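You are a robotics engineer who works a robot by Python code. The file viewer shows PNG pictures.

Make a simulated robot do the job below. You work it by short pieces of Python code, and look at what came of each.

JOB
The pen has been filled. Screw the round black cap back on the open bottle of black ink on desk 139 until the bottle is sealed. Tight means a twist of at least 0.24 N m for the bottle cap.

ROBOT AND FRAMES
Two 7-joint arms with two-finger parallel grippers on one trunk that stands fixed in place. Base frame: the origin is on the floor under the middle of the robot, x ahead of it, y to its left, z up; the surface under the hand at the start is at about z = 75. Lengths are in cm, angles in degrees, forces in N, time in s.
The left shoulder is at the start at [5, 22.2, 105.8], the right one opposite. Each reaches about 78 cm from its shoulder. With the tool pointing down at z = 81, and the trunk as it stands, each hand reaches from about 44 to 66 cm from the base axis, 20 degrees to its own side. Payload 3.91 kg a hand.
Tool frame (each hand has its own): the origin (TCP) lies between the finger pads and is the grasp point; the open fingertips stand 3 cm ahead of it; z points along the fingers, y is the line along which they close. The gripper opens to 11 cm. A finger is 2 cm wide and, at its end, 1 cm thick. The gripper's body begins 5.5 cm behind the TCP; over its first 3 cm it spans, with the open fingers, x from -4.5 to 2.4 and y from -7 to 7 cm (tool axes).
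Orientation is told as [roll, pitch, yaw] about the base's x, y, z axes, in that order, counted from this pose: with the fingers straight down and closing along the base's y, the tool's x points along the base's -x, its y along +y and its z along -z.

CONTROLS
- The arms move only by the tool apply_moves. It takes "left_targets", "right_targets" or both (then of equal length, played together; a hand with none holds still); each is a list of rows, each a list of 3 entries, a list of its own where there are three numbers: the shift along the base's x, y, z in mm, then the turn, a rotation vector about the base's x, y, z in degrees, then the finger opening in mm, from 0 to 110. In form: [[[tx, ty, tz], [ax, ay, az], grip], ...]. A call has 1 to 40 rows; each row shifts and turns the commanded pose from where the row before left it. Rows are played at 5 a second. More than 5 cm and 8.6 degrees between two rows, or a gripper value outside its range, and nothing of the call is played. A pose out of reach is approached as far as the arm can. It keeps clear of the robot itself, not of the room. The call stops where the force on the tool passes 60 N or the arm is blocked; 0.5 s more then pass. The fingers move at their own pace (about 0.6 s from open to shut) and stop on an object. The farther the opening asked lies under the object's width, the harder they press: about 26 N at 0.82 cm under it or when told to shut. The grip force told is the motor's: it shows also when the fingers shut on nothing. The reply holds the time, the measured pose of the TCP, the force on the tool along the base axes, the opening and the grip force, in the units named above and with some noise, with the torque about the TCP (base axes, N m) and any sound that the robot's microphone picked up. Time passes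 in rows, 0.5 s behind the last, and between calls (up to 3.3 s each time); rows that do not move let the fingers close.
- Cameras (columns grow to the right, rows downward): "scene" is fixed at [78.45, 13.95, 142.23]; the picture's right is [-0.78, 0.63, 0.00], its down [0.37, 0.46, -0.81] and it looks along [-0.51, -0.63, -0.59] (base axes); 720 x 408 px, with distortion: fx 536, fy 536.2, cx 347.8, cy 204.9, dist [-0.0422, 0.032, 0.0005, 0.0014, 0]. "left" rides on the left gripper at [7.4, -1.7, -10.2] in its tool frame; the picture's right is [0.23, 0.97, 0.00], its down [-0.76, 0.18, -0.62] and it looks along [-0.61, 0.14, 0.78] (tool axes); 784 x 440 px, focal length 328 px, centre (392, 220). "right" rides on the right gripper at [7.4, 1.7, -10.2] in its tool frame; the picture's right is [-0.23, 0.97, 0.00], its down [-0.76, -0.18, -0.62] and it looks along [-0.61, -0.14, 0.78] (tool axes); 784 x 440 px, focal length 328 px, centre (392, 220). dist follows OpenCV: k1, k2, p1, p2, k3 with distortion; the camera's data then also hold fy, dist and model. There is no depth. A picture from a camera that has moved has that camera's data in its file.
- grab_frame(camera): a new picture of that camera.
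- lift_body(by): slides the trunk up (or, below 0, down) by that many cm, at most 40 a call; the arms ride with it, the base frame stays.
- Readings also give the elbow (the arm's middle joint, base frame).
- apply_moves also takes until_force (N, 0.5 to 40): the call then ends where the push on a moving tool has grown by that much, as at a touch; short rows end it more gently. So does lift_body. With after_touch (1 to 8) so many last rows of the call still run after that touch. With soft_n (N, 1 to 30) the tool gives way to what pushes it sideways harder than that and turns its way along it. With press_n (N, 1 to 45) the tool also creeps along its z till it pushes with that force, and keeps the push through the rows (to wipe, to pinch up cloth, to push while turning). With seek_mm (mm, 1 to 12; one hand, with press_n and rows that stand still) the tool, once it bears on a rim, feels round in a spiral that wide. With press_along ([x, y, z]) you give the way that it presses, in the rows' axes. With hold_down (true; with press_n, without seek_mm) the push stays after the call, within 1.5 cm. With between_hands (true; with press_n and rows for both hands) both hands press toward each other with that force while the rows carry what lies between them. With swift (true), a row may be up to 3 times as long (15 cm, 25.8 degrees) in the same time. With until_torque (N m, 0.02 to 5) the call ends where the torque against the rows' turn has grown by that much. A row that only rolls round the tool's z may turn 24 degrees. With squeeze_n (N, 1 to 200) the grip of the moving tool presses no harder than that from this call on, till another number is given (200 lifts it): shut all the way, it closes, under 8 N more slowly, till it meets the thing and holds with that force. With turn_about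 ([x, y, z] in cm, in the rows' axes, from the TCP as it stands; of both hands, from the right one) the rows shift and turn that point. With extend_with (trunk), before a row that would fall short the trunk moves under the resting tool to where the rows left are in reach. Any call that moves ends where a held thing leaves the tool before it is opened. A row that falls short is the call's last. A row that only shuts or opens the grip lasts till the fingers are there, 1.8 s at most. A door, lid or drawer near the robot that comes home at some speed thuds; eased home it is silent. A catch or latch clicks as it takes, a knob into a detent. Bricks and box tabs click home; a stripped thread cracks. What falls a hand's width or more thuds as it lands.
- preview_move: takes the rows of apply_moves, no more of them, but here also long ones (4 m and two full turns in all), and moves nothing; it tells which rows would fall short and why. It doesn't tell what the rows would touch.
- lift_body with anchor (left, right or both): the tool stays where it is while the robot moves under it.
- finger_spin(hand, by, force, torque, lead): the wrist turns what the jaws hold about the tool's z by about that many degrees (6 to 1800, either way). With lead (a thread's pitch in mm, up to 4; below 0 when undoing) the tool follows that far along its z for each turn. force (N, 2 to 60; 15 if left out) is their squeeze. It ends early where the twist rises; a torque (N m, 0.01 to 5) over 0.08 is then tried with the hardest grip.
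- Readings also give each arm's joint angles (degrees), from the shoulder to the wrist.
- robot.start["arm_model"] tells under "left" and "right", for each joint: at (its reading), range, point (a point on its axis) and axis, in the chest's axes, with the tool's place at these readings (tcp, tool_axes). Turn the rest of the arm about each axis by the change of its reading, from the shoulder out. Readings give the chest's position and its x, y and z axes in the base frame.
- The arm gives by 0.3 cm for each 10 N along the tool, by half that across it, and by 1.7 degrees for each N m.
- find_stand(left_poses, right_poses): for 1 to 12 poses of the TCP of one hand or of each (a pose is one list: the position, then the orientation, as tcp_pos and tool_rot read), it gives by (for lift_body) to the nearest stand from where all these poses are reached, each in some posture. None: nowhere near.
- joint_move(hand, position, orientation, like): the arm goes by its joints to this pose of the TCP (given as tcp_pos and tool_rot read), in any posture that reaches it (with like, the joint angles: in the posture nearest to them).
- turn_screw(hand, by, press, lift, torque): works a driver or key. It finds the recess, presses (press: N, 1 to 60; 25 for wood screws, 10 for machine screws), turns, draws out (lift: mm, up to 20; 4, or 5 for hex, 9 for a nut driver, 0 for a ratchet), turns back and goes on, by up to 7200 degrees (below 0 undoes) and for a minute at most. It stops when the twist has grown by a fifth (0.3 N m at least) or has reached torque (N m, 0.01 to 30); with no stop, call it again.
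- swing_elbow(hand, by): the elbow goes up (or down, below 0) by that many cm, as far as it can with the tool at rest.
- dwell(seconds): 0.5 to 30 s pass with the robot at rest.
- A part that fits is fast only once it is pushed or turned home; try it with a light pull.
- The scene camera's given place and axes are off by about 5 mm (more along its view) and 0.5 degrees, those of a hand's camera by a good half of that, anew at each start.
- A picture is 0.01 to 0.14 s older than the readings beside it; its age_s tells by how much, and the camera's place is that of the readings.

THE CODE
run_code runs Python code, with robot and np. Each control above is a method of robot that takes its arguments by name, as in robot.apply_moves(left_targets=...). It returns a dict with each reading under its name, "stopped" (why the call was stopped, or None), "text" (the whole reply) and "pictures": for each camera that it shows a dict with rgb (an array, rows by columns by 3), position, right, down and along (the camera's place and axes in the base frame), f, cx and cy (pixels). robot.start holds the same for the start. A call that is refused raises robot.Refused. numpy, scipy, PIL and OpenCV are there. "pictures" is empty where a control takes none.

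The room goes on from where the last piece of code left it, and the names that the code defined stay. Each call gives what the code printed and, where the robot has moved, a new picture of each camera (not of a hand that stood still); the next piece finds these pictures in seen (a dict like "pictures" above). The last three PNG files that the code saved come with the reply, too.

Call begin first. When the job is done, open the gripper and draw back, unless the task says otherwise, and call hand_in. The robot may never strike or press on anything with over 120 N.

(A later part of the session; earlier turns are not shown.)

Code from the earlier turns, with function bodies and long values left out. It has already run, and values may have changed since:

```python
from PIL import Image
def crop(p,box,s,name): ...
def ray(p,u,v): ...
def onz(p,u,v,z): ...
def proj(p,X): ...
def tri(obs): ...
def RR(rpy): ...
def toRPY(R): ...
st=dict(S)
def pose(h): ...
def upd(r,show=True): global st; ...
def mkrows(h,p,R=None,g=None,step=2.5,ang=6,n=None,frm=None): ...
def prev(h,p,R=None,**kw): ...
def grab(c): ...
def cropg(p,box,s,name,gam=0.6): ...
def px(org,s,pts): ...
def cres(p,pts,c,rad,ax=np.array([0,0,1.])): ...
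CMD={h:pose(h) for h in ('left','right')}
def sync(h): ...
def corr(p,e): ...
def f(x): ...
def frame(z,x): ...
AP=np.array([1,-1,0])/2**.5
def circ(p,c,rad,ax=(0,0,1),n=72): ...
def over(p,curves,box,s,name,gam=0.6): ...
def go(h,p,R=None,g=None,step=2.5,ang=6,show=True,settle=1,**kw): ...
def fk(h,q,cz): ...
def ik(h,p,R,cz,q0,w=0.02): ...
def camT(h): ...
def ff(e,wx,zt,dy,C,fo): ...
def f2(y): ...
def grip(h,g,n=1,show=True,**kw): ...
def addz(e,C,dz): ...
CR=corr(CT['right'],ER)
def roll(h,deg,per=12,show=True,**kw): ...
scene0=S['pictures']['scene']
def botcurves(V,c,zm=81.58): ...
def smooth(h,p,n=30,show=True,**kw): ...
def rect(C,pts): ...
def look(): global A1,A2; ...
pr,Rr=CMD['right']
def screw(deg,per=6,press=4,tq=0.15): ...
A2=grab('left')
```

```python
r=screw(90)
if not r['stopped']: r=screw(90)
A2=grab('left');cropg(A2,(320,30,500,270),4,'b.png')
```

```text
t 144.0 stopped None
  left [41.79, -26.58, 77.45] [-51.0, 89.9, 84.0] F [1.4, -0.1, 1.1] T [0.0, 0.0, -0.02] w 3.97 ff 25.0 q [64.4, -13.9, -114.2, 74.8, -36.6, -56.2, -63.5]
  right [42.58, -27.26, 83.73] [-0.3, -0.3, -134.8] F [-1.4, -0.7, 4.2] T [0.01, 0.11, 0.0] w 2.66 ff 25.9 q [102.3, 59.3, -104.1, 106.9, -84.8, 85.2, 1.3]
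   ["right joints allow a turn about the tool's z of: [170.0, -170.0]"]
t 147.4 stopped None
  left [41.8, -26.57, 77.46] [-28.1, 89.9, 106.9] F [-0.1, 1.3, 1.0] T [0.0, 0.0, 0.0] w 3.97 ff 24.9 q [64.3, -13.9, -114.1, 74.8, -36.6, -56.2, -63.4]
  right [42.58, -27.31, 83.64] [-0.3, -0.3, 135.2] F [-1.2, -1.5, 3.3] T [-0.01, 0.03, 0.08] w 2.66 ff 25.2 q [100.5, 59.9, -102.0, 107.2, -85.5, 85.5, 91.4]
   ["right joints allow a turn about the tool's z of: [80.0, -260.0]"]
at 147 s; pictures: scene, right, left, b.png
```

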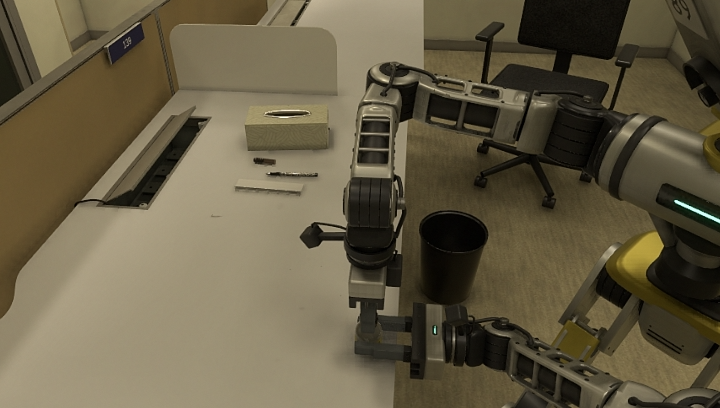

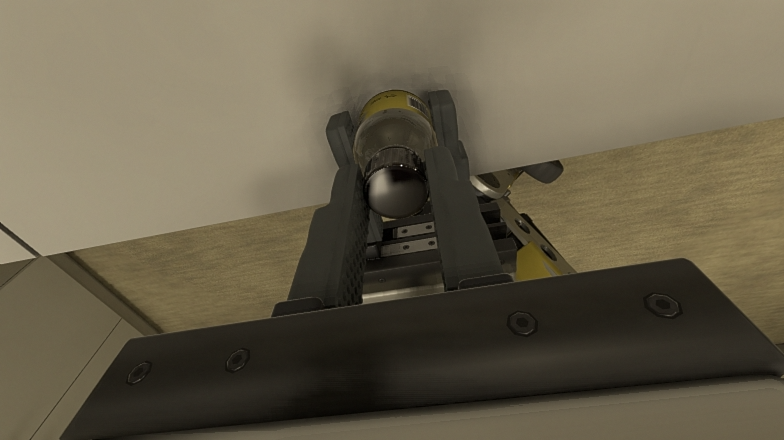

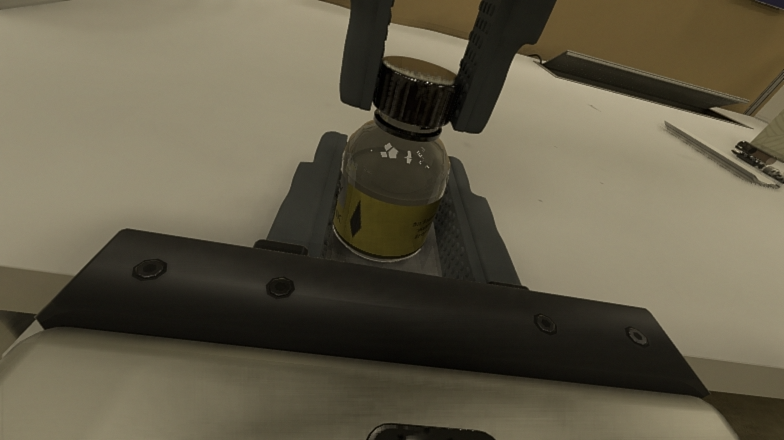

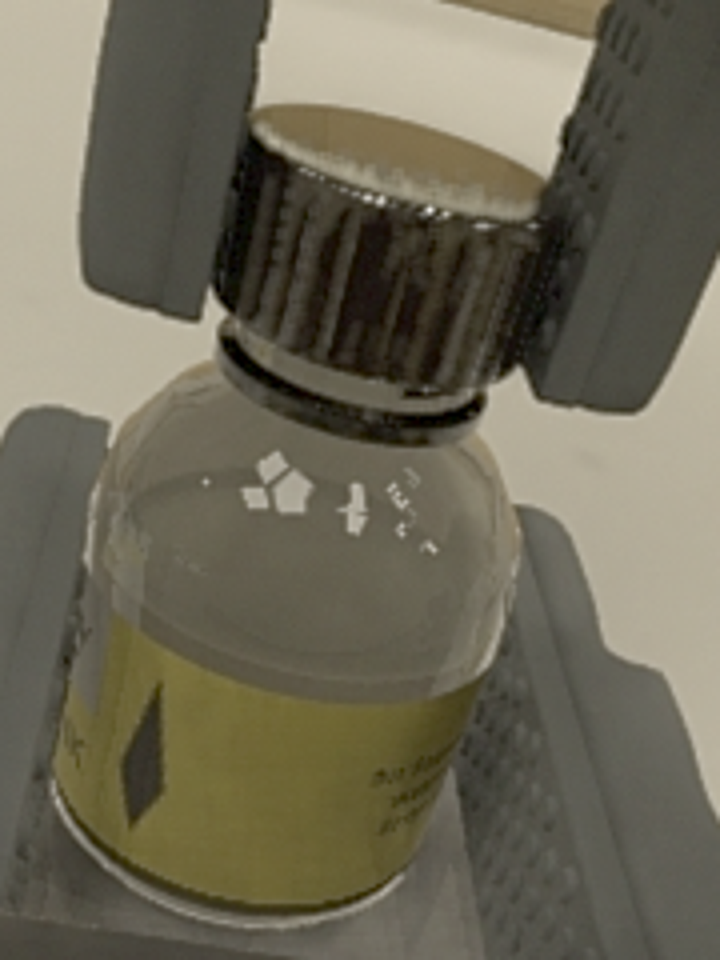

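```python
r=screw(70,per=2.5,tq=0.15)
upd(robot.dwell(seconds=1.5))
A2=grab('left');cropg(A2,(320,30,500,270),4,'b.png')
```

```text
t 153.3 stopped None
  left [41.8, -26.57, 77.46] [-15.3, 89.9, 119.7] F [0.5, 0.4, 0.3] T [-0.03, 0.04, -0.03] w 3.97 ff 24.8 q [64.3, -13.9, -114.1, 74.8, -36.6, -56.2, -63.4]
  right [42.59, -27.37, 83.65] [-0.6, -0.2, 65.5] F [-1.6, -1.4, 4.7] T [0.0, 0.09, 0.0] w 2.66 ff 26.0 q [99.2, 60.1, -100.4, 107.8, -86.7, 86.0, 161.6]
   ["right joints allow a turn about the tool's z of: [10.0, -330.0]"]
t 154.8 stopped None
  left [41.8, -26.56, 77.46] [-19.9, 89.9, 115.1] F [1.8, 1.4, 0.1] T [0.0, 0.05, -0.02] w 3.97 ff 25.6 q [64.3, -13.9, -114.1, 74.8, -36.6, -56.2, -63.4]
  right [42.59, -27.37, 83.65] [-0.6, -0.2, 65.4] F [-1.6, -0.7, 3.3] T [0.04, 0.05, 0.07] w 2.66 ff 25.5 q [99.2, 60.1, -100.3, 107.8, -86.7, 86.0, 161.7]
at 155 s; pictures: scene, right, left, b.png
```

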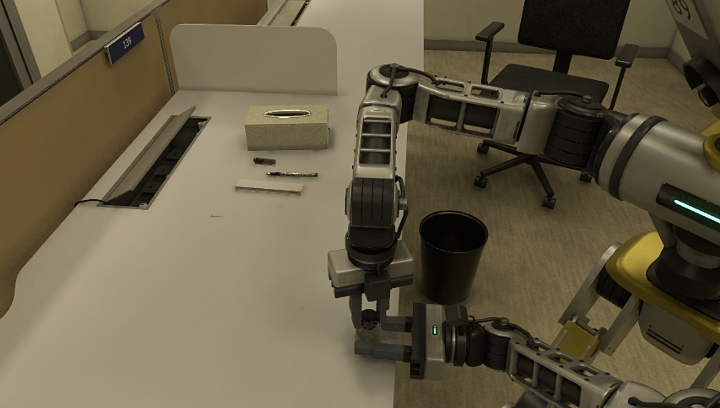

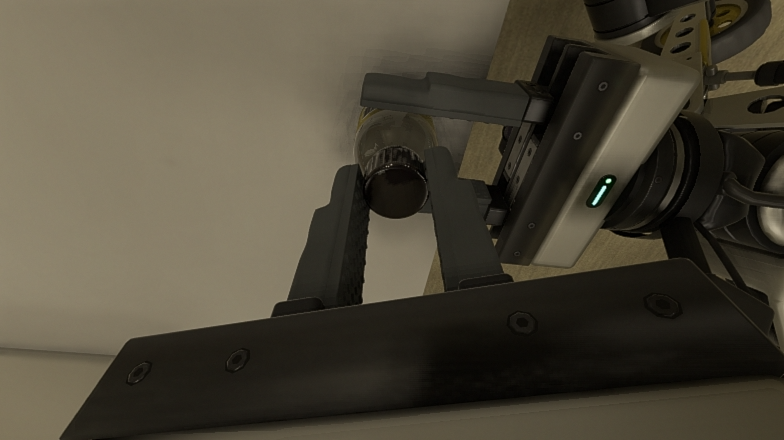

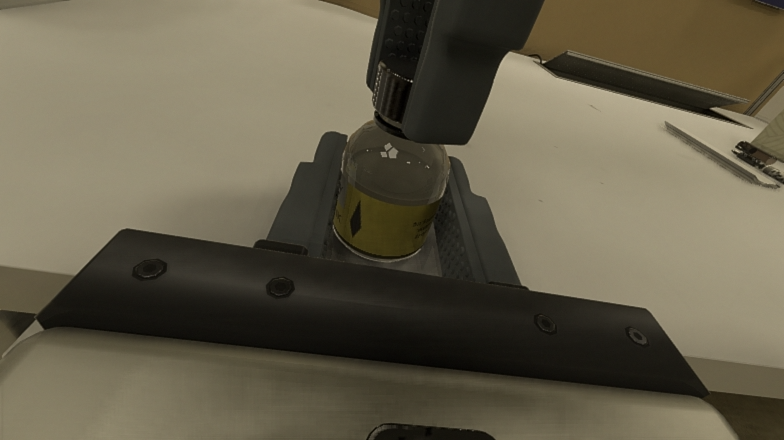

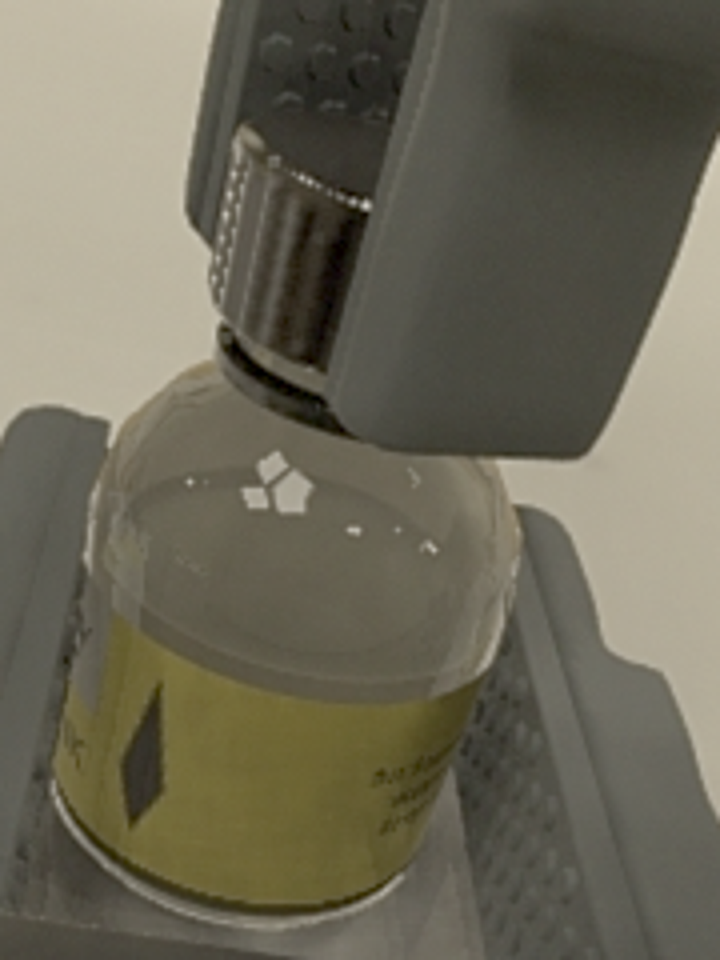

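```python
pz=pose('right')[0].copy()
grip('right',40,n=2,show=False)
sync('right')
r=go('right',[42.5,-27.3,83.7],RR([0,0,65]),show=False)
r=roll('right',-250,per=15,show=False)
upd(robot.dwell(seconds=0.6))
A1=grab('right');A2=grab('left')
over(A1,[circ(CR,[0,0,1.65],1.38),circ(CR,[0,0,2.98],1.38)],(320,100,480,250),6,'a.png')
cropg(A2,(320,30,500,270),4,'b.png')
```

```text
t 161.0 stopped None
  left [41.79, -26.58, 77.46] [-37.8, 89.7, 97.1] F [0.5, 0.2, -0.4] T [0.04, -0.04, 0.01] w 3.97 ff 25.5 q [64.4, -13.9, -114.3, 74.8, -36.6, -56.3, -63.4]
  right [42.39, -27.22, 83.44] [0.5, 0.0, -45.3] F [-0.2, -0.8, 0.2] T [-0.02, 0.02, -0.01] w 4.04 ff 0.0 q [96.4, 60.5, -97.3, 108.1, -87.6, 86.9, -87.5]
at 161 s; pictures: scene, right, left, a.png, b.png
```

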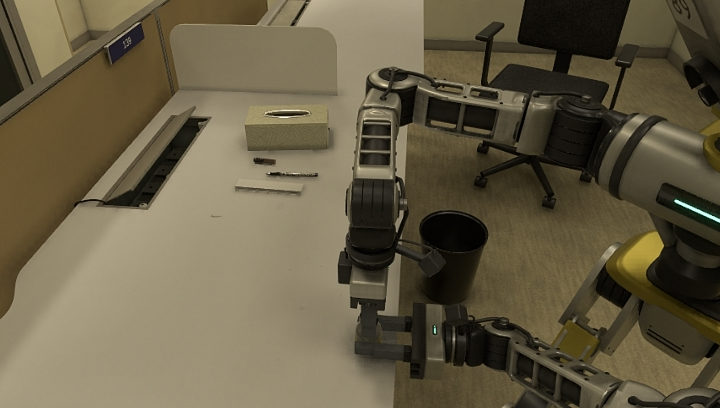

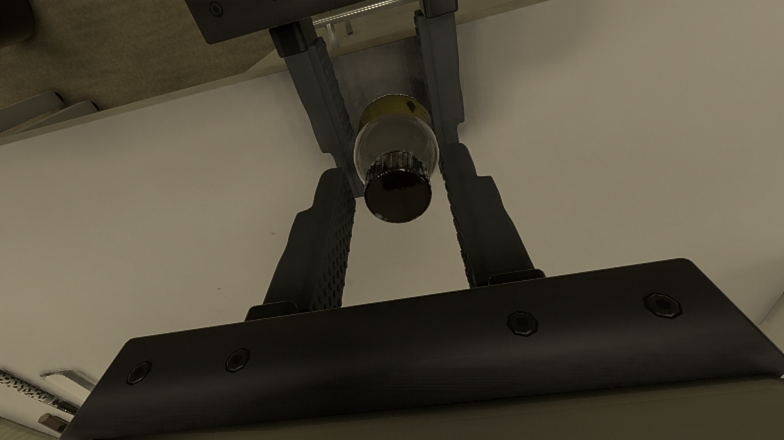

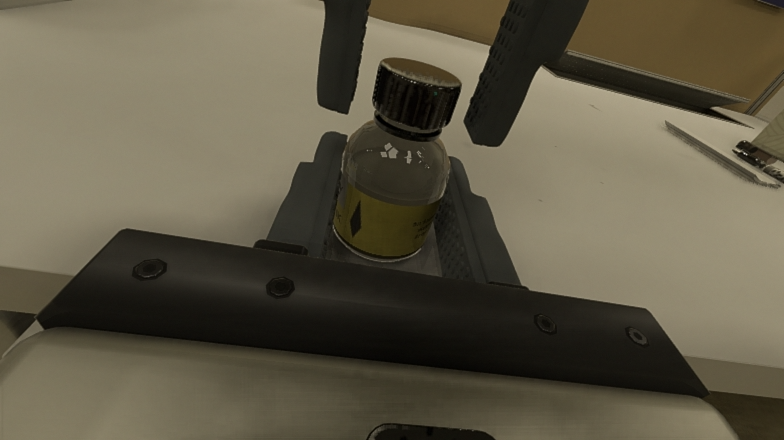

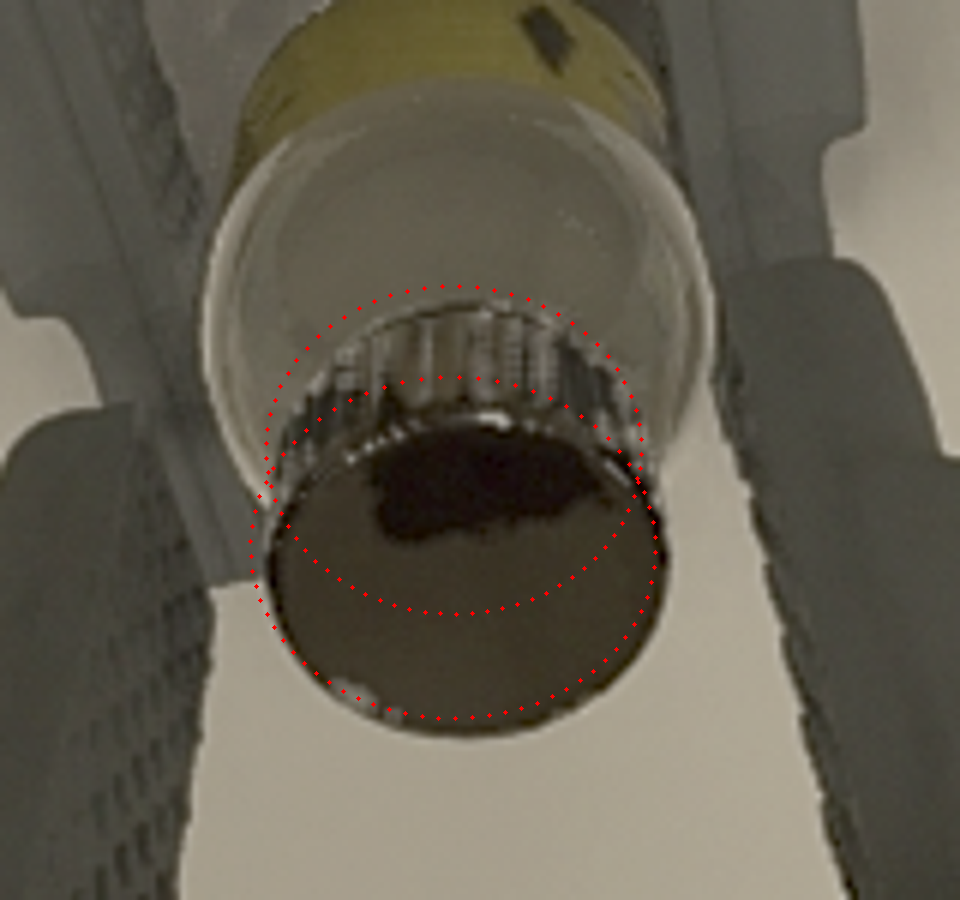

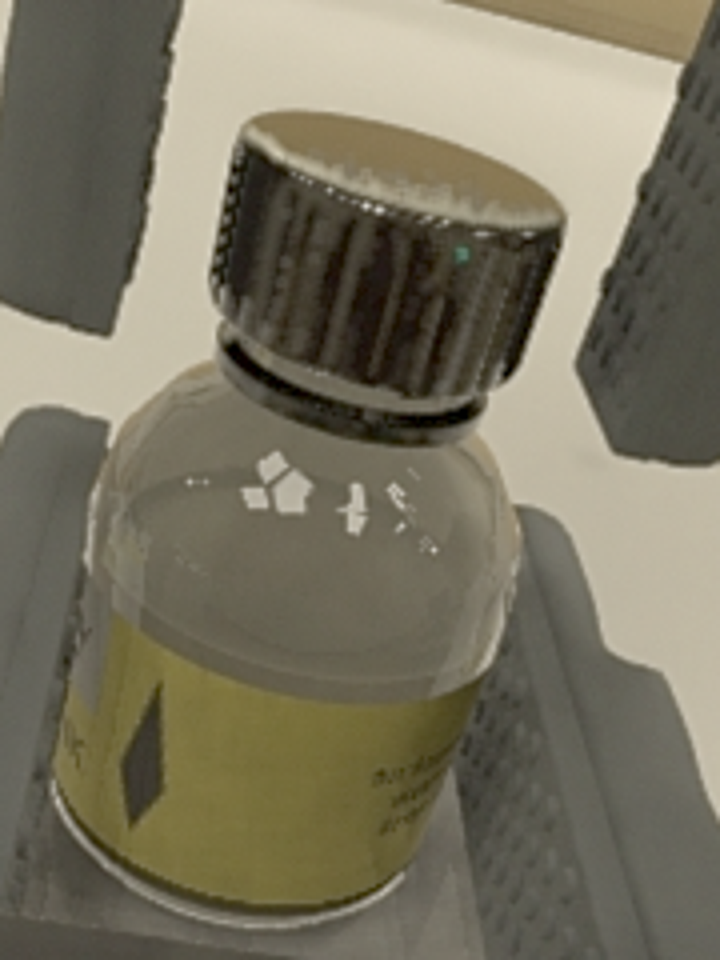

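```python
sync('right');pr,Rr=pose('right')
r=go('right',pr+Rr@[-0.13,0.05,-0.03],RR([0,0,-45]),show=False)
grip('right',32,show=False)
grip('right',0,n=4)
r=screw(100,per=2.5,press=3,tq=0.15)
upd(robot.dwell(seconds=1.5))
A2=grab('left');cropg(A2,(320,30,500,270),4,'b.png')
```

```text
t 163.4 stopped None
  left [41.79, -26.59, 77.46] [-37.3, 89.9, 97.8] F [1.0, 1.5, 0.3] T [0.01, -0.01, 0.02] w 3.97 ff 25.3 q [64.3, -13.9, -114.3, 74.8, -36.6, -56.3, -63.3]
  right [42.55, -27.25, 83.46] [0.0, -0.1, -44.7] F [-0.2, 0.4, 0.0] T [0.01, -0.01, 0.01] w 2.66 ff 25.7 q [96.5, 60.1, -97.4, 107.4, -87.5, 87.4, -88.3]
   ["right joints allow a turn about the tool's z of: [260.0, -80.0]"]
t 171.8 stopped None
  left [41.79, -26.58, 77.46] [-53.4, 89.7, 81.5] F [0.0, 0.1, -0.7] T [-0.01, -0.11, -0.01] w 3.97 ff 25.0 q [64.3, -13.9, -114.3, 74.8, -36.6, -56.2, -63.4]
  right [42.61, -27.36, 83.3] [0.0, 0.3, -144.7] F [0.0, -0.6, 2.4] T [-0.03, 0.05, 0.03] w 2.66 ff 25.9 q [93.9, 60.4, -94.3, 107.6, -88.5, 88.3, 11.8]
   ["right joints allow a turn about the tool's z of: [160.0, -180.0]"]
t 173.3 stopped None
  left [41.79, -26.58, 77.46] [-51.1, 89.8, 83.9] F [0.4, 0.3, 0.0] T [0.05, -0.01, -0.04] w 3.97 ff 25.2 q [64.4, -13.9, -114.3, 74.7, -36.6, -56.2, -63.3]
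  right [42.61, -27.36, 83.3] [0.0, 0.3, -144.9] F [-0.6, -0.3, 2.9] T [-0.05, 0.07, 0.02] w 2.66 ff 26.4 q [93.9, 60.4, -94.3, 107.6, -88.5, 88.3, 11.9]
at 173 s; pictures: scene, right, left, b.png
```

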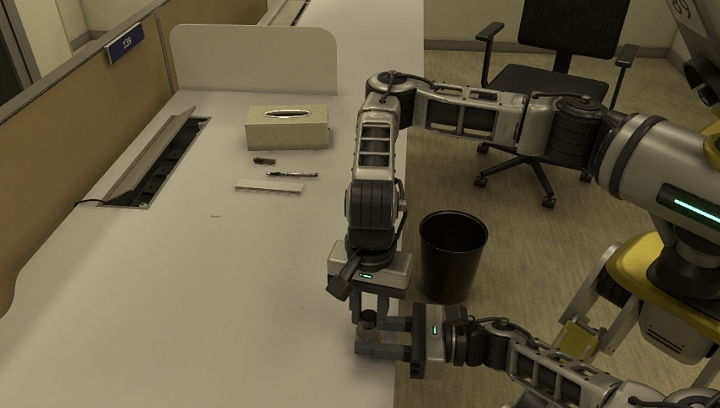

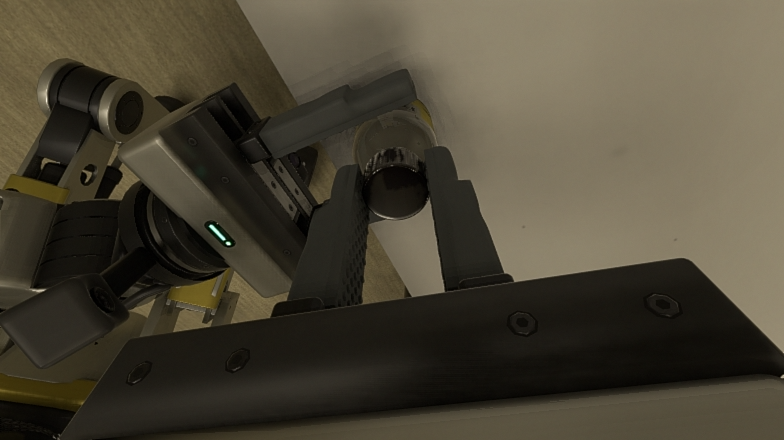

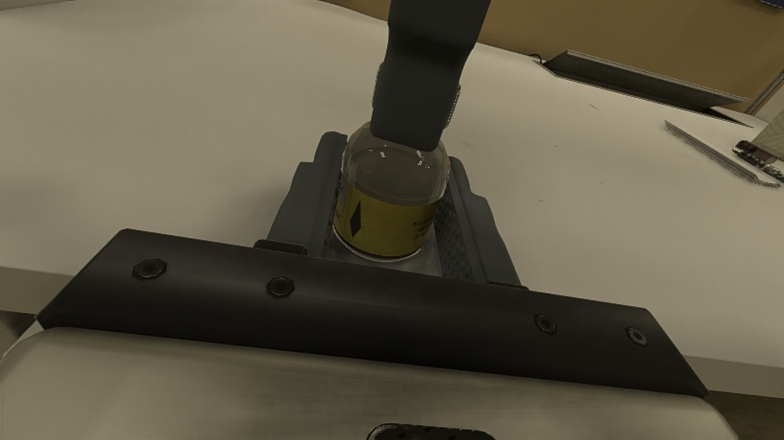

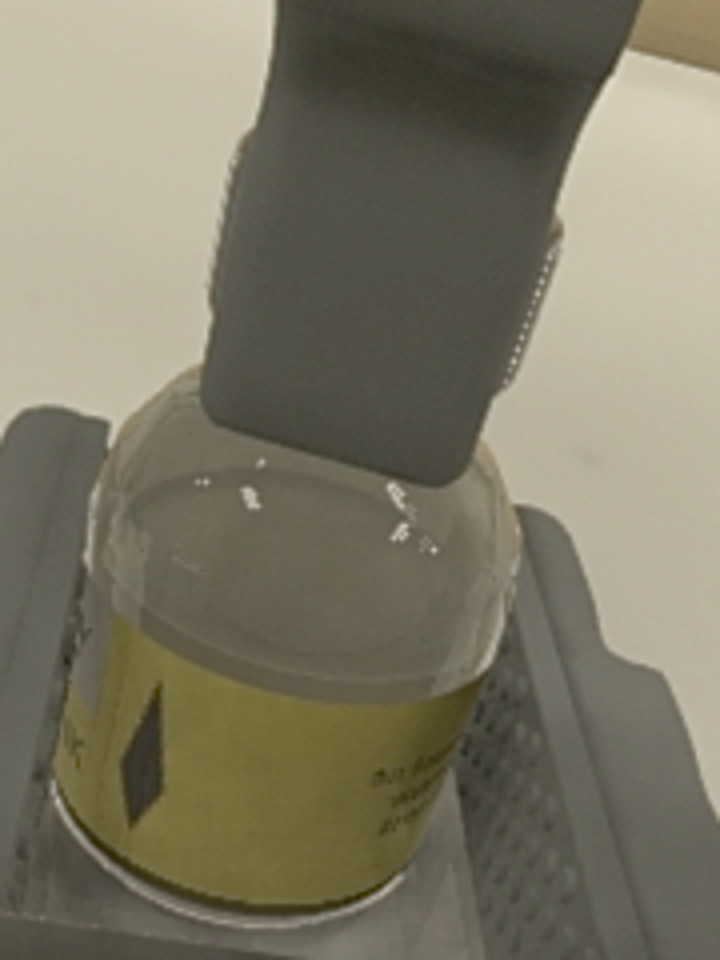

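```python
r=screw(80,per=2,press=3,tq=0.15)
upd(robot.dwell(seconds=1.5))
A2=grab('left');cropg(A2,(320,30,500,270),4,'b.png')
```

```text
t 175.4 stopped stopped in row 6 (right hand): the torque grew by the amount asked; the commanded pose is now the measured one
  left [41.79, -26.57, 77.46] [-28.7, 89.8, 106.1] F [-1.0, 0.5, -0.9] T [0.01, 0.0, 0.06] w 3.97 ff 25.0 q [64.4, -13.8, -114.3, 74.9, -36.6, -56.1, -63.3]
  right [42.62, -27.35, 83.3] [0.0, 0.1, -155.6] F [-0.1, 0.1, 0.3] T [-0.04, 0.01, -0.06] w 2.66 ff 25.9 q [93.6, 60.3, -93.9, 107.5, -88.5, 88.6, 22.7]
   ["right joints allow a turn about the tool's z of: [150.0, -190.0]", 'stopped in row 6 (right hand): the torque grew by the amount asked; the commanded pose is now the measured one']
t 176.9 stopped None
  left [41.79, -26.57, 77.46] [-26.4, 89.7, 108.5] F [-0.2, 0.0, 0.0] T [0.02, 0.02, 0.09] w 3.97 ff 25.0 q [64.4, -13.8, -114.3, 74.9, -36.6, -56.1, -63.3]
  right [42.62, -27.35, 83.3] [-0.1, 0.1, -155.6] F [-0.9, -0.4, -0.4] T [-0.05, 0.04, -0.06] w 2.66 ff 26.2 q [93.6, 60.3, -93.9, 107.5, -88.5, 88.6, 22.7]
at 177 s; pictures: scene, right, left, b.png
```

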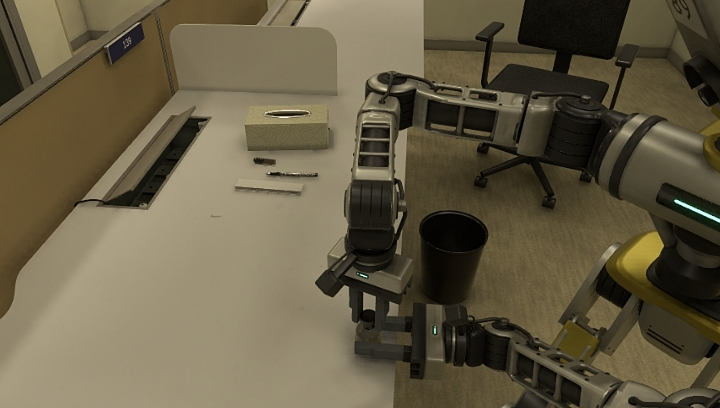

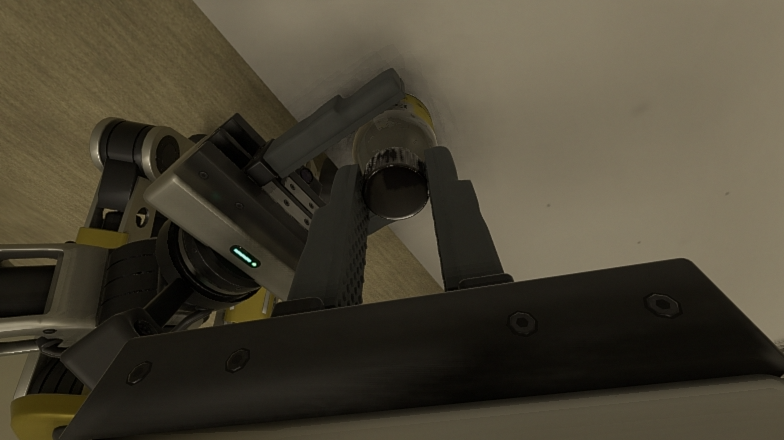

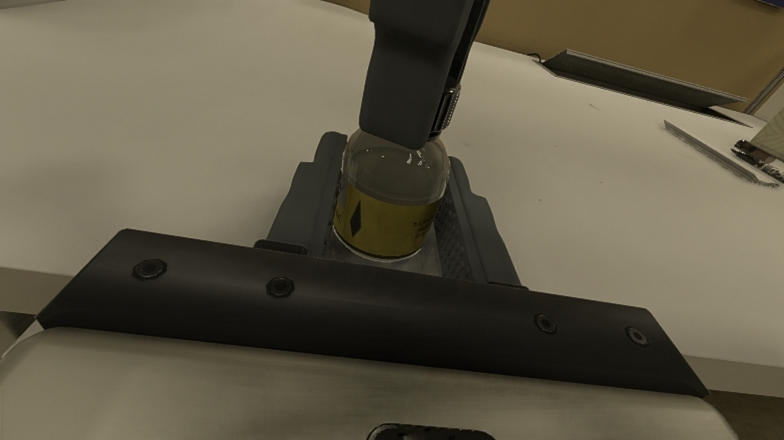

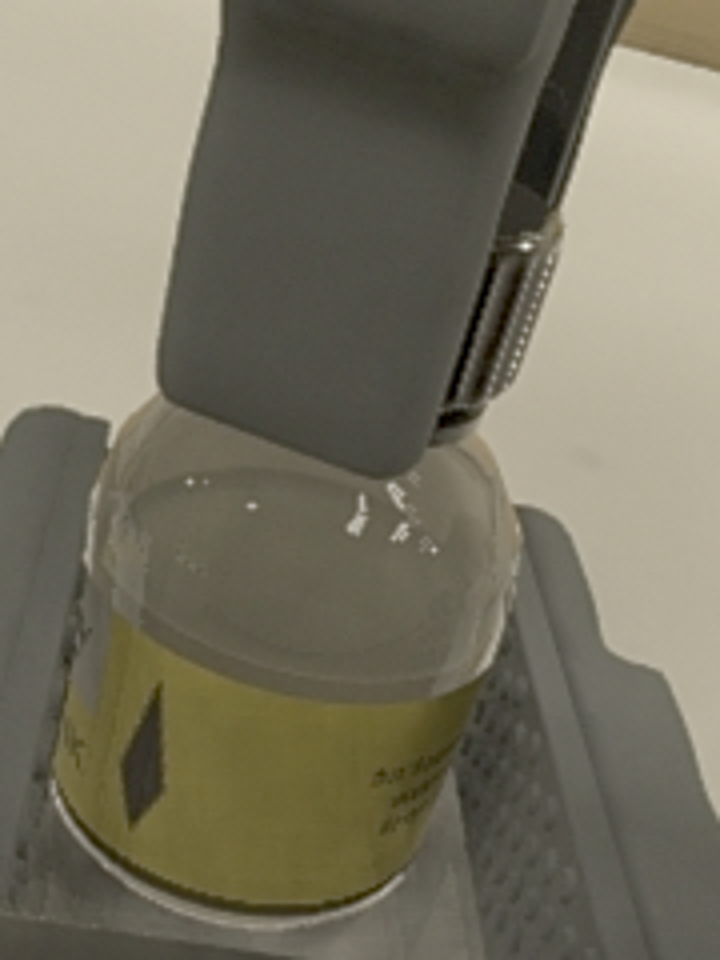

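```python
def tq(n=3):
    a=[]
    for _ in range(n):
        r=upd(robot.dwell(seconds=0.5),False);a.append([r['right_torque'][2],r['left_torque'][2]])
    return np.mean(a,0)
log=[]
for i in range(25):
    r=upd(robot.apply_moves(right_targets=[[[0,0,0],[0,0,-0.35],0.]]*2),False)
    ex=[l for l in r['text'].split('\n') if not l.startswith(('left','right','t:','chest','trunk travel'))]
    t=tq(2);print(i,st['right_tool_rot'],t,st['right_force'],st['right_grip_width'],ex)
    if t[0]>=0.31 or r['stopped'] or ex: break
print(tq(5));sync('right')
A2=grab('left');cropg(A2,(320,30,500,270),4,'b.png')
```

```text
0 [0.0, 0.0, -156.0] [ 0.03 -0.04] [-1.2, 0.6, 0.3] 2.66 []
1 [0.0, -0.1, -156.5] [ 0.15 -0.15] [-0.8, -0.7, -0.1] 2.66 []
2 [0.0, -0.3, -157.2] [ 0.18 -0.18] [-3.1, -1.1, 1.5] 2.66 []
3 [0.0, -0.3, -157.9] [ 0.22 -0.19] [-0.3, -0.7, -0.9] 2.66 []
4 [0.0, -0.2, -158.4] [ 0.21 -0.21] [-0.5, -1.1, 0.1] 2.66 []
5 [-0.1, -0.2, -158.9] [ 0.24 -0.21] [-0.5, 0.4, 2.9] 2.66 []
6 [0.0, -0.2, -159.6] [ 0.24 -0.21] [-1.3, 1.1, -0.4] 2.66 []
7 [-0.1, -0.2, -160.7] [ 0.25 -0.24] [-1.2, 0.1, 0.8] 2.66 []
8 [0.0, -0.1, -161.4] [ 0.28 -0.24] [-0.8, -0.3, -0.3] 2.66 []
9 [0.0, 0.0, -161.9] [ 0.28 -0.26] [-1.5, 0.4, 0.4] 2.66 []
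10 [0.1, -0.1, -162.3] [ 0.29 -0.28] [0.4, 0.0, 1.2] 2.66 []
11 [0.0, -0.1, -163.2] [ 0.29 -0.32] [-0.5, 0.5, -0.5] 2.66 []
12 [0.0, 0.0, -163.9] [ 0.34 -0.3 ] [0.1, 0.1, 0.5] 2.66 []
[ 0.31 -0.31]
at 199 s; pictures: scene, right, left, b.png
```

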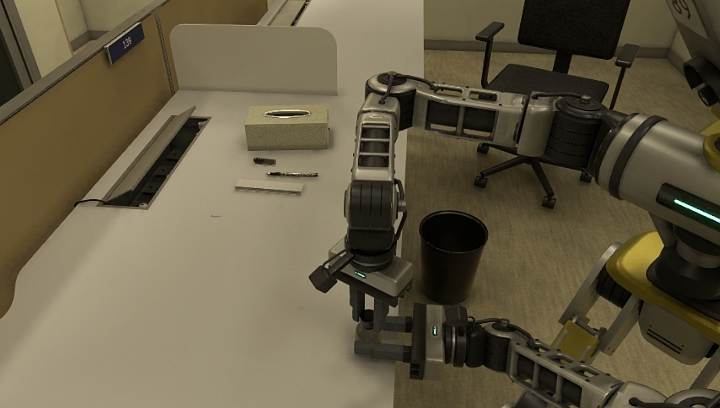

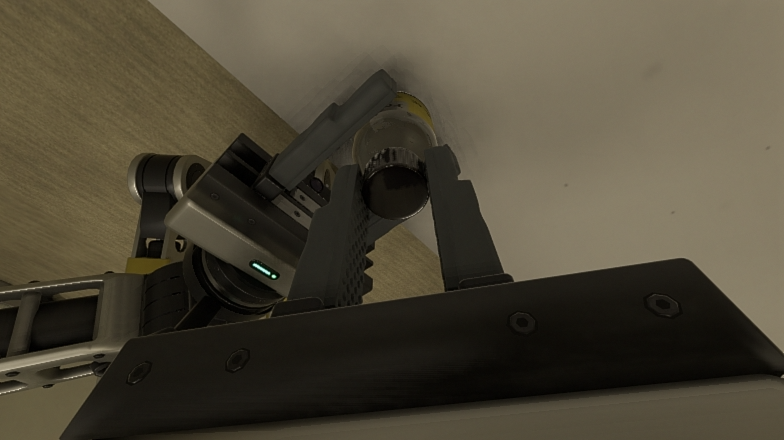

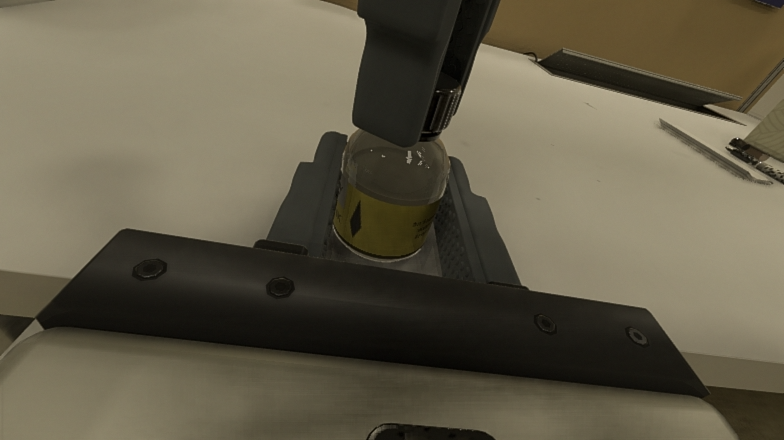

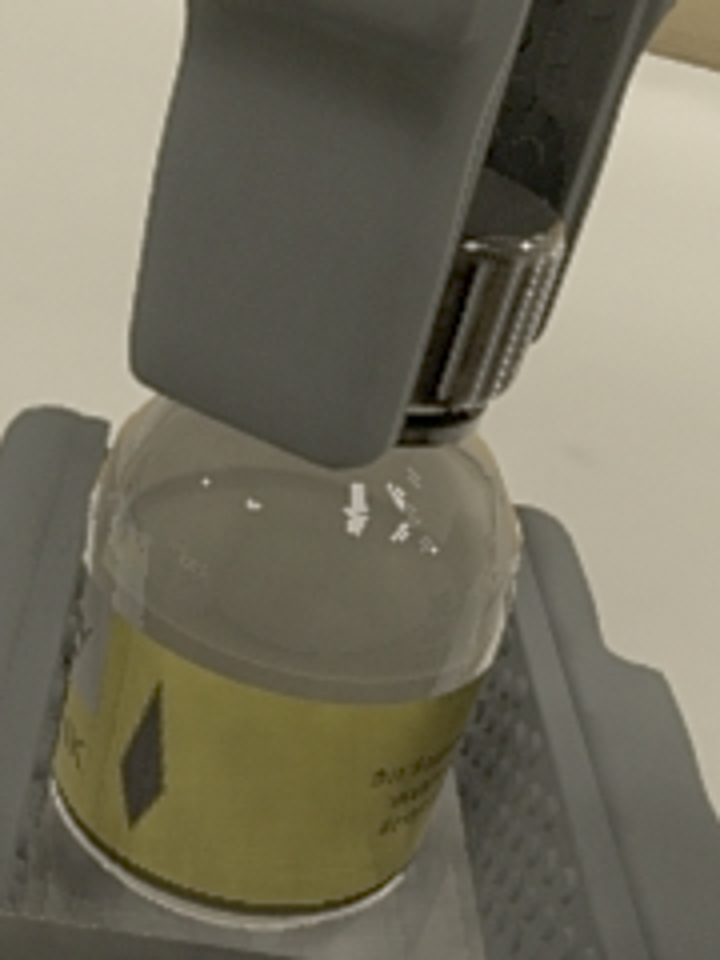

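```python
r=upd(robot.apply_moves(right_targets=[[[0,0,0],[0,0,-0.35],0.]]*4),False)
print([l for l in r['text'].split('\n') if not l.startswith(('left','right','t:','chest','trunk travel'))])
print('torque',tq(5),st['right_tool_rot'])
grip('right',45,n=2,show=False);sync('right')
r=go('right',[42.5,-27.35,87],RR([0,0,-135]),g=62,step=1)
A2=grab('left');cropg(A2,(320,30,500,270),4,'b.png')
```

```text
[]
torque [ 0.33 -0.33] [0.0, -0.1, -165.4]
t 205.2 stopped None
  left [41.84, -26.54, 77.46] [-21.9, 89.8, 113.0] F [0.1, 0.1, 0.6] T [0.0, -0.03, -0.02] w 3.97 ff 24.8 q [64.4, -13.8, -114.3, 74.9, -36.7, -56.0, -63.2]
  right [42.48, -27.45, 87.04] [0.1, 0.0, -135.1] F [-0.8, 0.6, -0.8] T [0.02, 0.04, 0.0] w 6.16 ff 0.1 q [96.0, 60.3, -90.0, 107.2, -85.7, 94.0, 2.1]
   ["right joints allow a turn about the tool's z of: [170.0, -170.0]"]
at 205 s; pictures: scene, right, left, b.png
```

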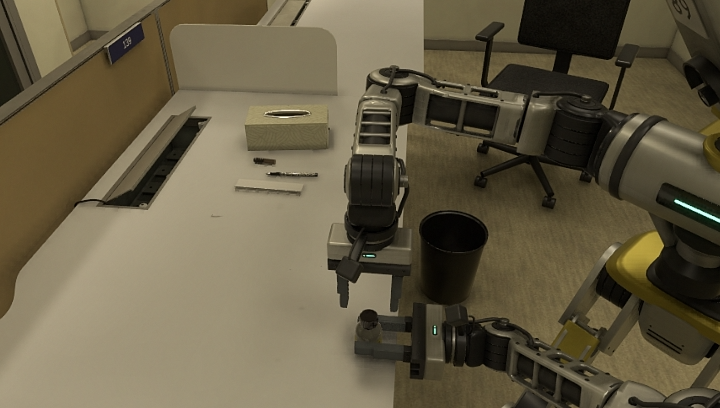

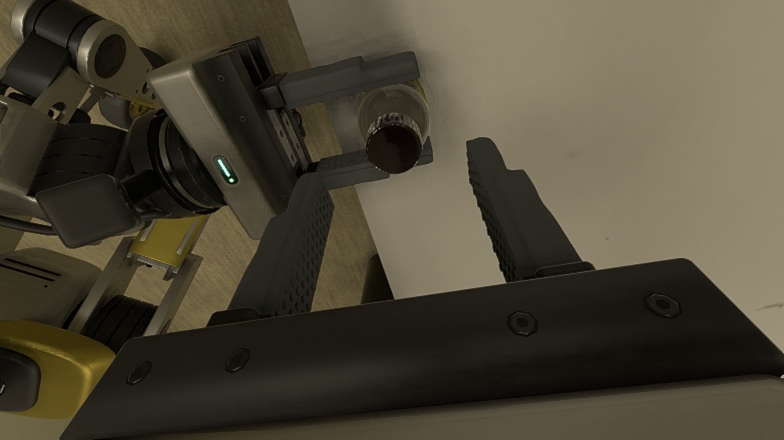

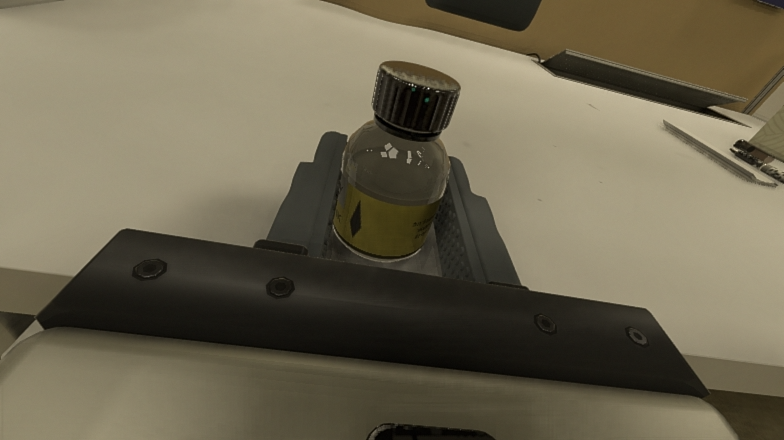

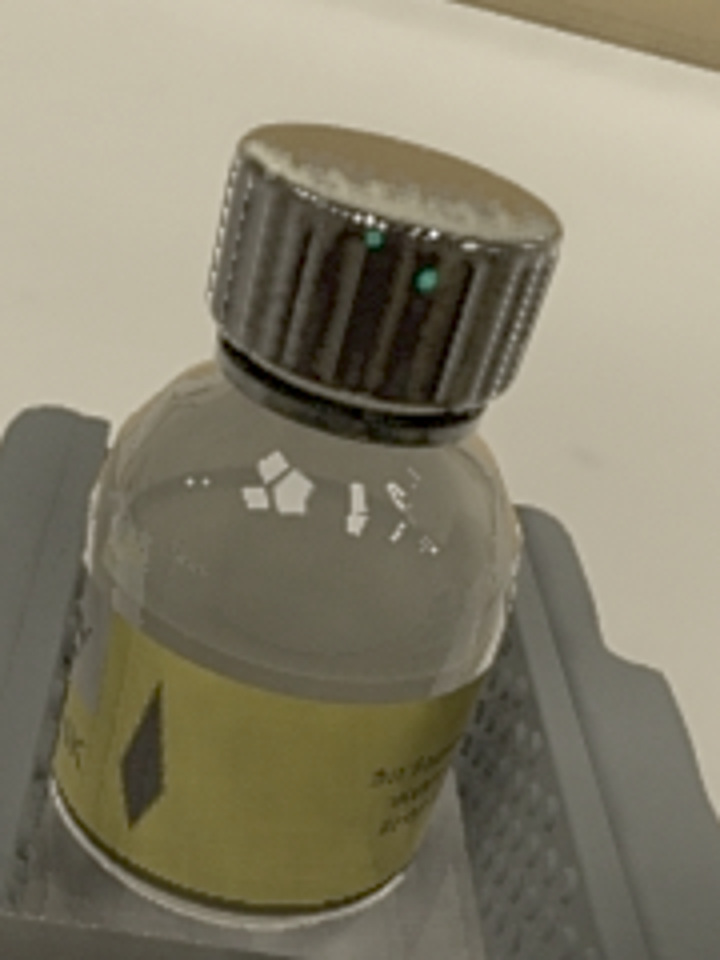

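```python
grip('left',46,n=2,show=False);grip('left',70,n=1,show=False);sync('left')
r=go('left',CMD['left'][0]-AP*10,step=1,show=False)
if not r['bad']:
    r=go('left',[36,-6,90],show=False)
    r=go('right',[42.47,-27.3,79.2],step=0.5,until_force=4,settle=0)
    V16=grab('right');cropg(V16,(290,100,510,320),4,'a.png')
```

```text
t 214.7 stopped None
  left [35.91, -6.02, 89.99] [-21.9, 89.8, 112.9] F [0.0, 0.8, 0.0] T [0.02, -0.02, 0.0] w 6.98 ff 0.1 q [82.7, 25.8, -114.9, 135.2, -30.6, -69.5, -74.8]
  right [42.41, -27.35, 79.12] [0.1, 0.0, -135.3] F [-0.3, -0.5, 0.0] T [0.0, 0.0, 0.02] w 6.16 ff 0.0 q [87.1, 60.1, -94.4, 107.0, -93.5, 83.8, 2.5]
   ["right joints allow a turn about the tool's z of: [170.0, -170.0]"]
at 215 s; pictures: scene, right, left, a.png
```

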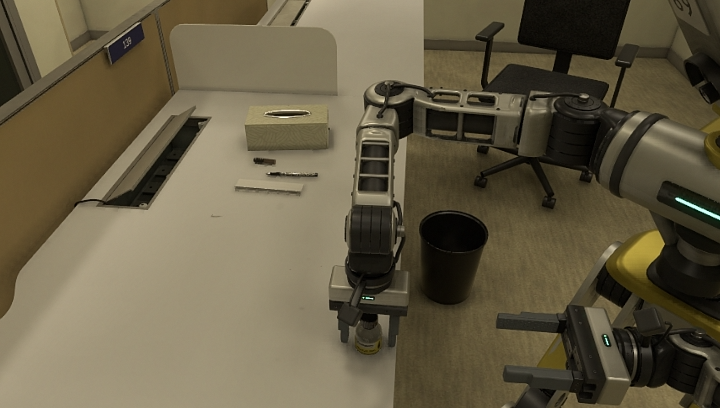

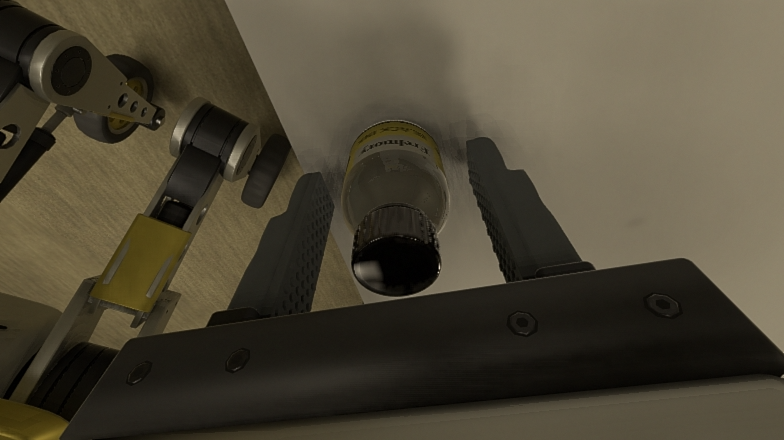

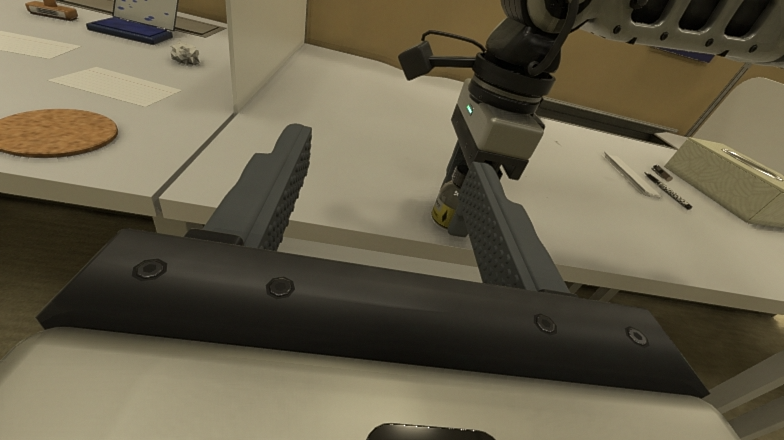

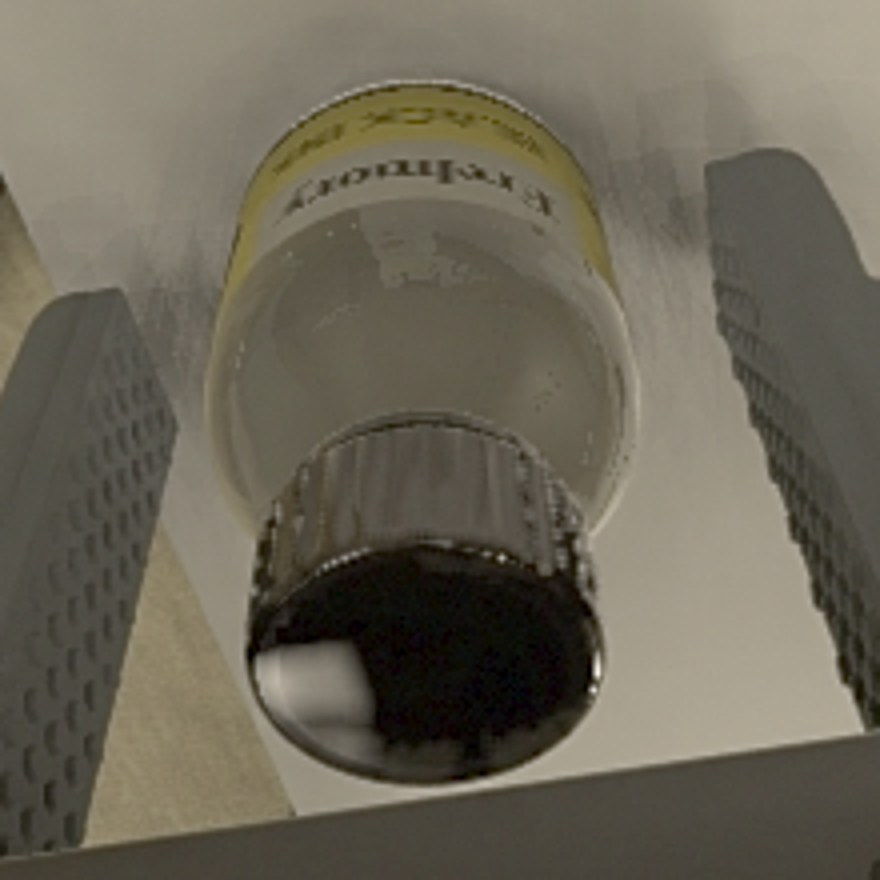

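```python
grip('right',48,show=False)
grip('right',0,n=5,squeeze_n=15)
assert 3.8<st['right_grip_width']<4.2
r=go('right',CMD['right'][0]+[0,0,2.2],step=0.5,show=False)
t=prev('right',[56.3,-49.35,81.4])['text']
if 'every' in t:
    r=smooth('right',[56.3,-49.35,81.4],n=32)
    if not r['bad']:
        r=go('right',[56.3,-49.35,79.8],step=0.4,show=False)
        r=go('right',[56.3,-49.35,78.6],step=0.08,until_force=3,settle=0)
```

```text
t 216.9 stopped None
  left [35.91, -6.03, 89.99] [-22.0, 89.8, 112.9] F [-0.2, 0.6, -0.5] T [0.02, 0.0, 0.0] w 6.98 ff 0.0 q [82.7, 25.8, -114.9, 135.2, -30.6, -69.5, -74.8]
  right [42.41, -27.35, 79.11] [0.1, 0.0, -135.3] F [-0.1, 0.2, 0.0] T [0.01, 0.0, 0.04] w 4.02 ff 15.3 q [87.1, 60.1, -94.4, 107.0, -93.5, 83.8, 2.5]
   ["right joints allow a turn about the tool's z of: [170.0, -170.0]"]
every row is in reach
t 225.0 stopped None
  left [35.9, -5.98, 89.92] [-21.4, 89.8, 113.4] F [0.6, -0.6, 0.7] T [-0.01, 0.0, 0.0] w 6.98 ff 0.1 q [82.7, 25.9, -114.9, 135.4, -30.5, -69.6, -74.9]
  right [56.41, -49.46, 81.28] [0.1, 0.0, -135.3] F [0.3, -0.3, -1.5] T [-0.03, -0.01, 0.0] w 4.02 ff 15.6 q [88.3, 39.7, -92.1, 23.9, -87.6, 87.4, -60.5]
   ["right joints allow a turn about the tool's z of: [230.0, -110.0]"]
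t 228.7 stopped stopped in row 9 (right hand): the force on the tool changed by as much as was asked; the commanded pose now lies on the row's line, as far along as the tool got
  left [35.9, -5.97, 89.92] [-20.3, 89.8, 114.4] F [0.0, 0.5, 0.1] T [0.0, 0.0, -0.02] w 6.98 ff 0.0 q [82.7, 25.9, -114.9, 135.4, -30.5, -69.6, -74.9]
  right [56.35, -49.61, 79.25] [0.1, 0.1, -135.2] F [-0.2, -0.1, 0.7] T [-0.02, -0.05, -0.01] w 4.02 ff 15.3 q [85.8, 38.8, -91.7, 22.1, -87.2, 85.2, -61.5]
   ["right joints allow a turn about the tool's z of: [230.0, -110.0]", "stopped in row 9 (right hand): the force on the tool changed by as much as was asked; the commanded pose now lies on the row's line, as far along as the tool got"]
!! ended early stopped in row 9 (right hand): the force on the tool changed by as much as was asked; the commanded pose now lies on the row's line, as far along as the tool got
at 229 s; pictures: scene, right
```

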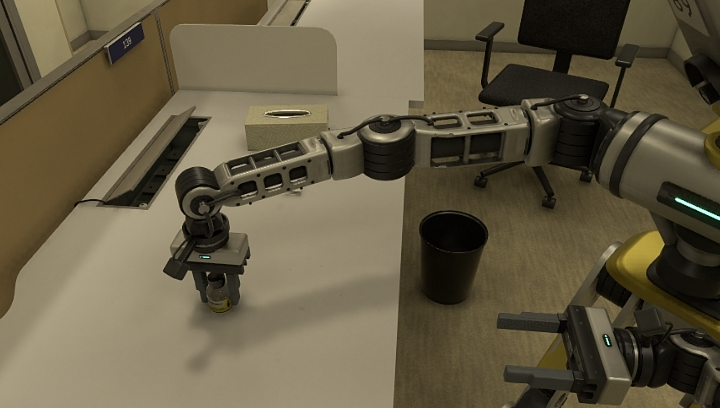

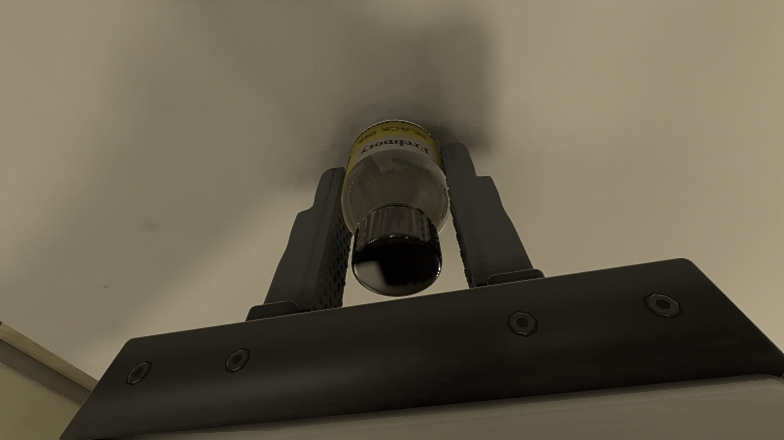

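```python
grip('right',46,n=2,show=False);grip('right',80,n=2,show=False)
r=go('right',CMD['right'][0]+[-0.3,0.2,9],step=1,show=False)
r=go('right',[38,-38,96],g=110)
upd(robot.dwell(seconds=2),False)
E=grab('scene')
a=np.hstack([scene0['rgb'][90:340,150:350],E['rgb'][90:340,150:350]])
Image.fromarray(a).resize((1200,750),Image.LANCZOS).save('a.png')
```

```text
t 235.0 stopped None
  left [35.9, -5.97, 89.92] [-21.5, 89.7, 113.3] F [0.5, 0.4, 0.0] T [0.01, -0.01, 0.02] w 6.98 ff 0.1 q [82.7, 25.9, -114.9, 135.4, -30.5, -69.5, -74.9]
  right [37.95, -37.74, 95.99] [0.3, 0.2, -135.3] F [0.6, 0.0, -0.6] T [0.01, -0.01, -0.01] w 10.99 ff 0.0 q [106.2, 75.3, -84.2, 105.8, -80.0, 109.2, -12.3]
   ["right joints allow a turn about the tool's z of: [180.0, -160.0]"]
at 237 s; pictures: scene, right, a.png
```

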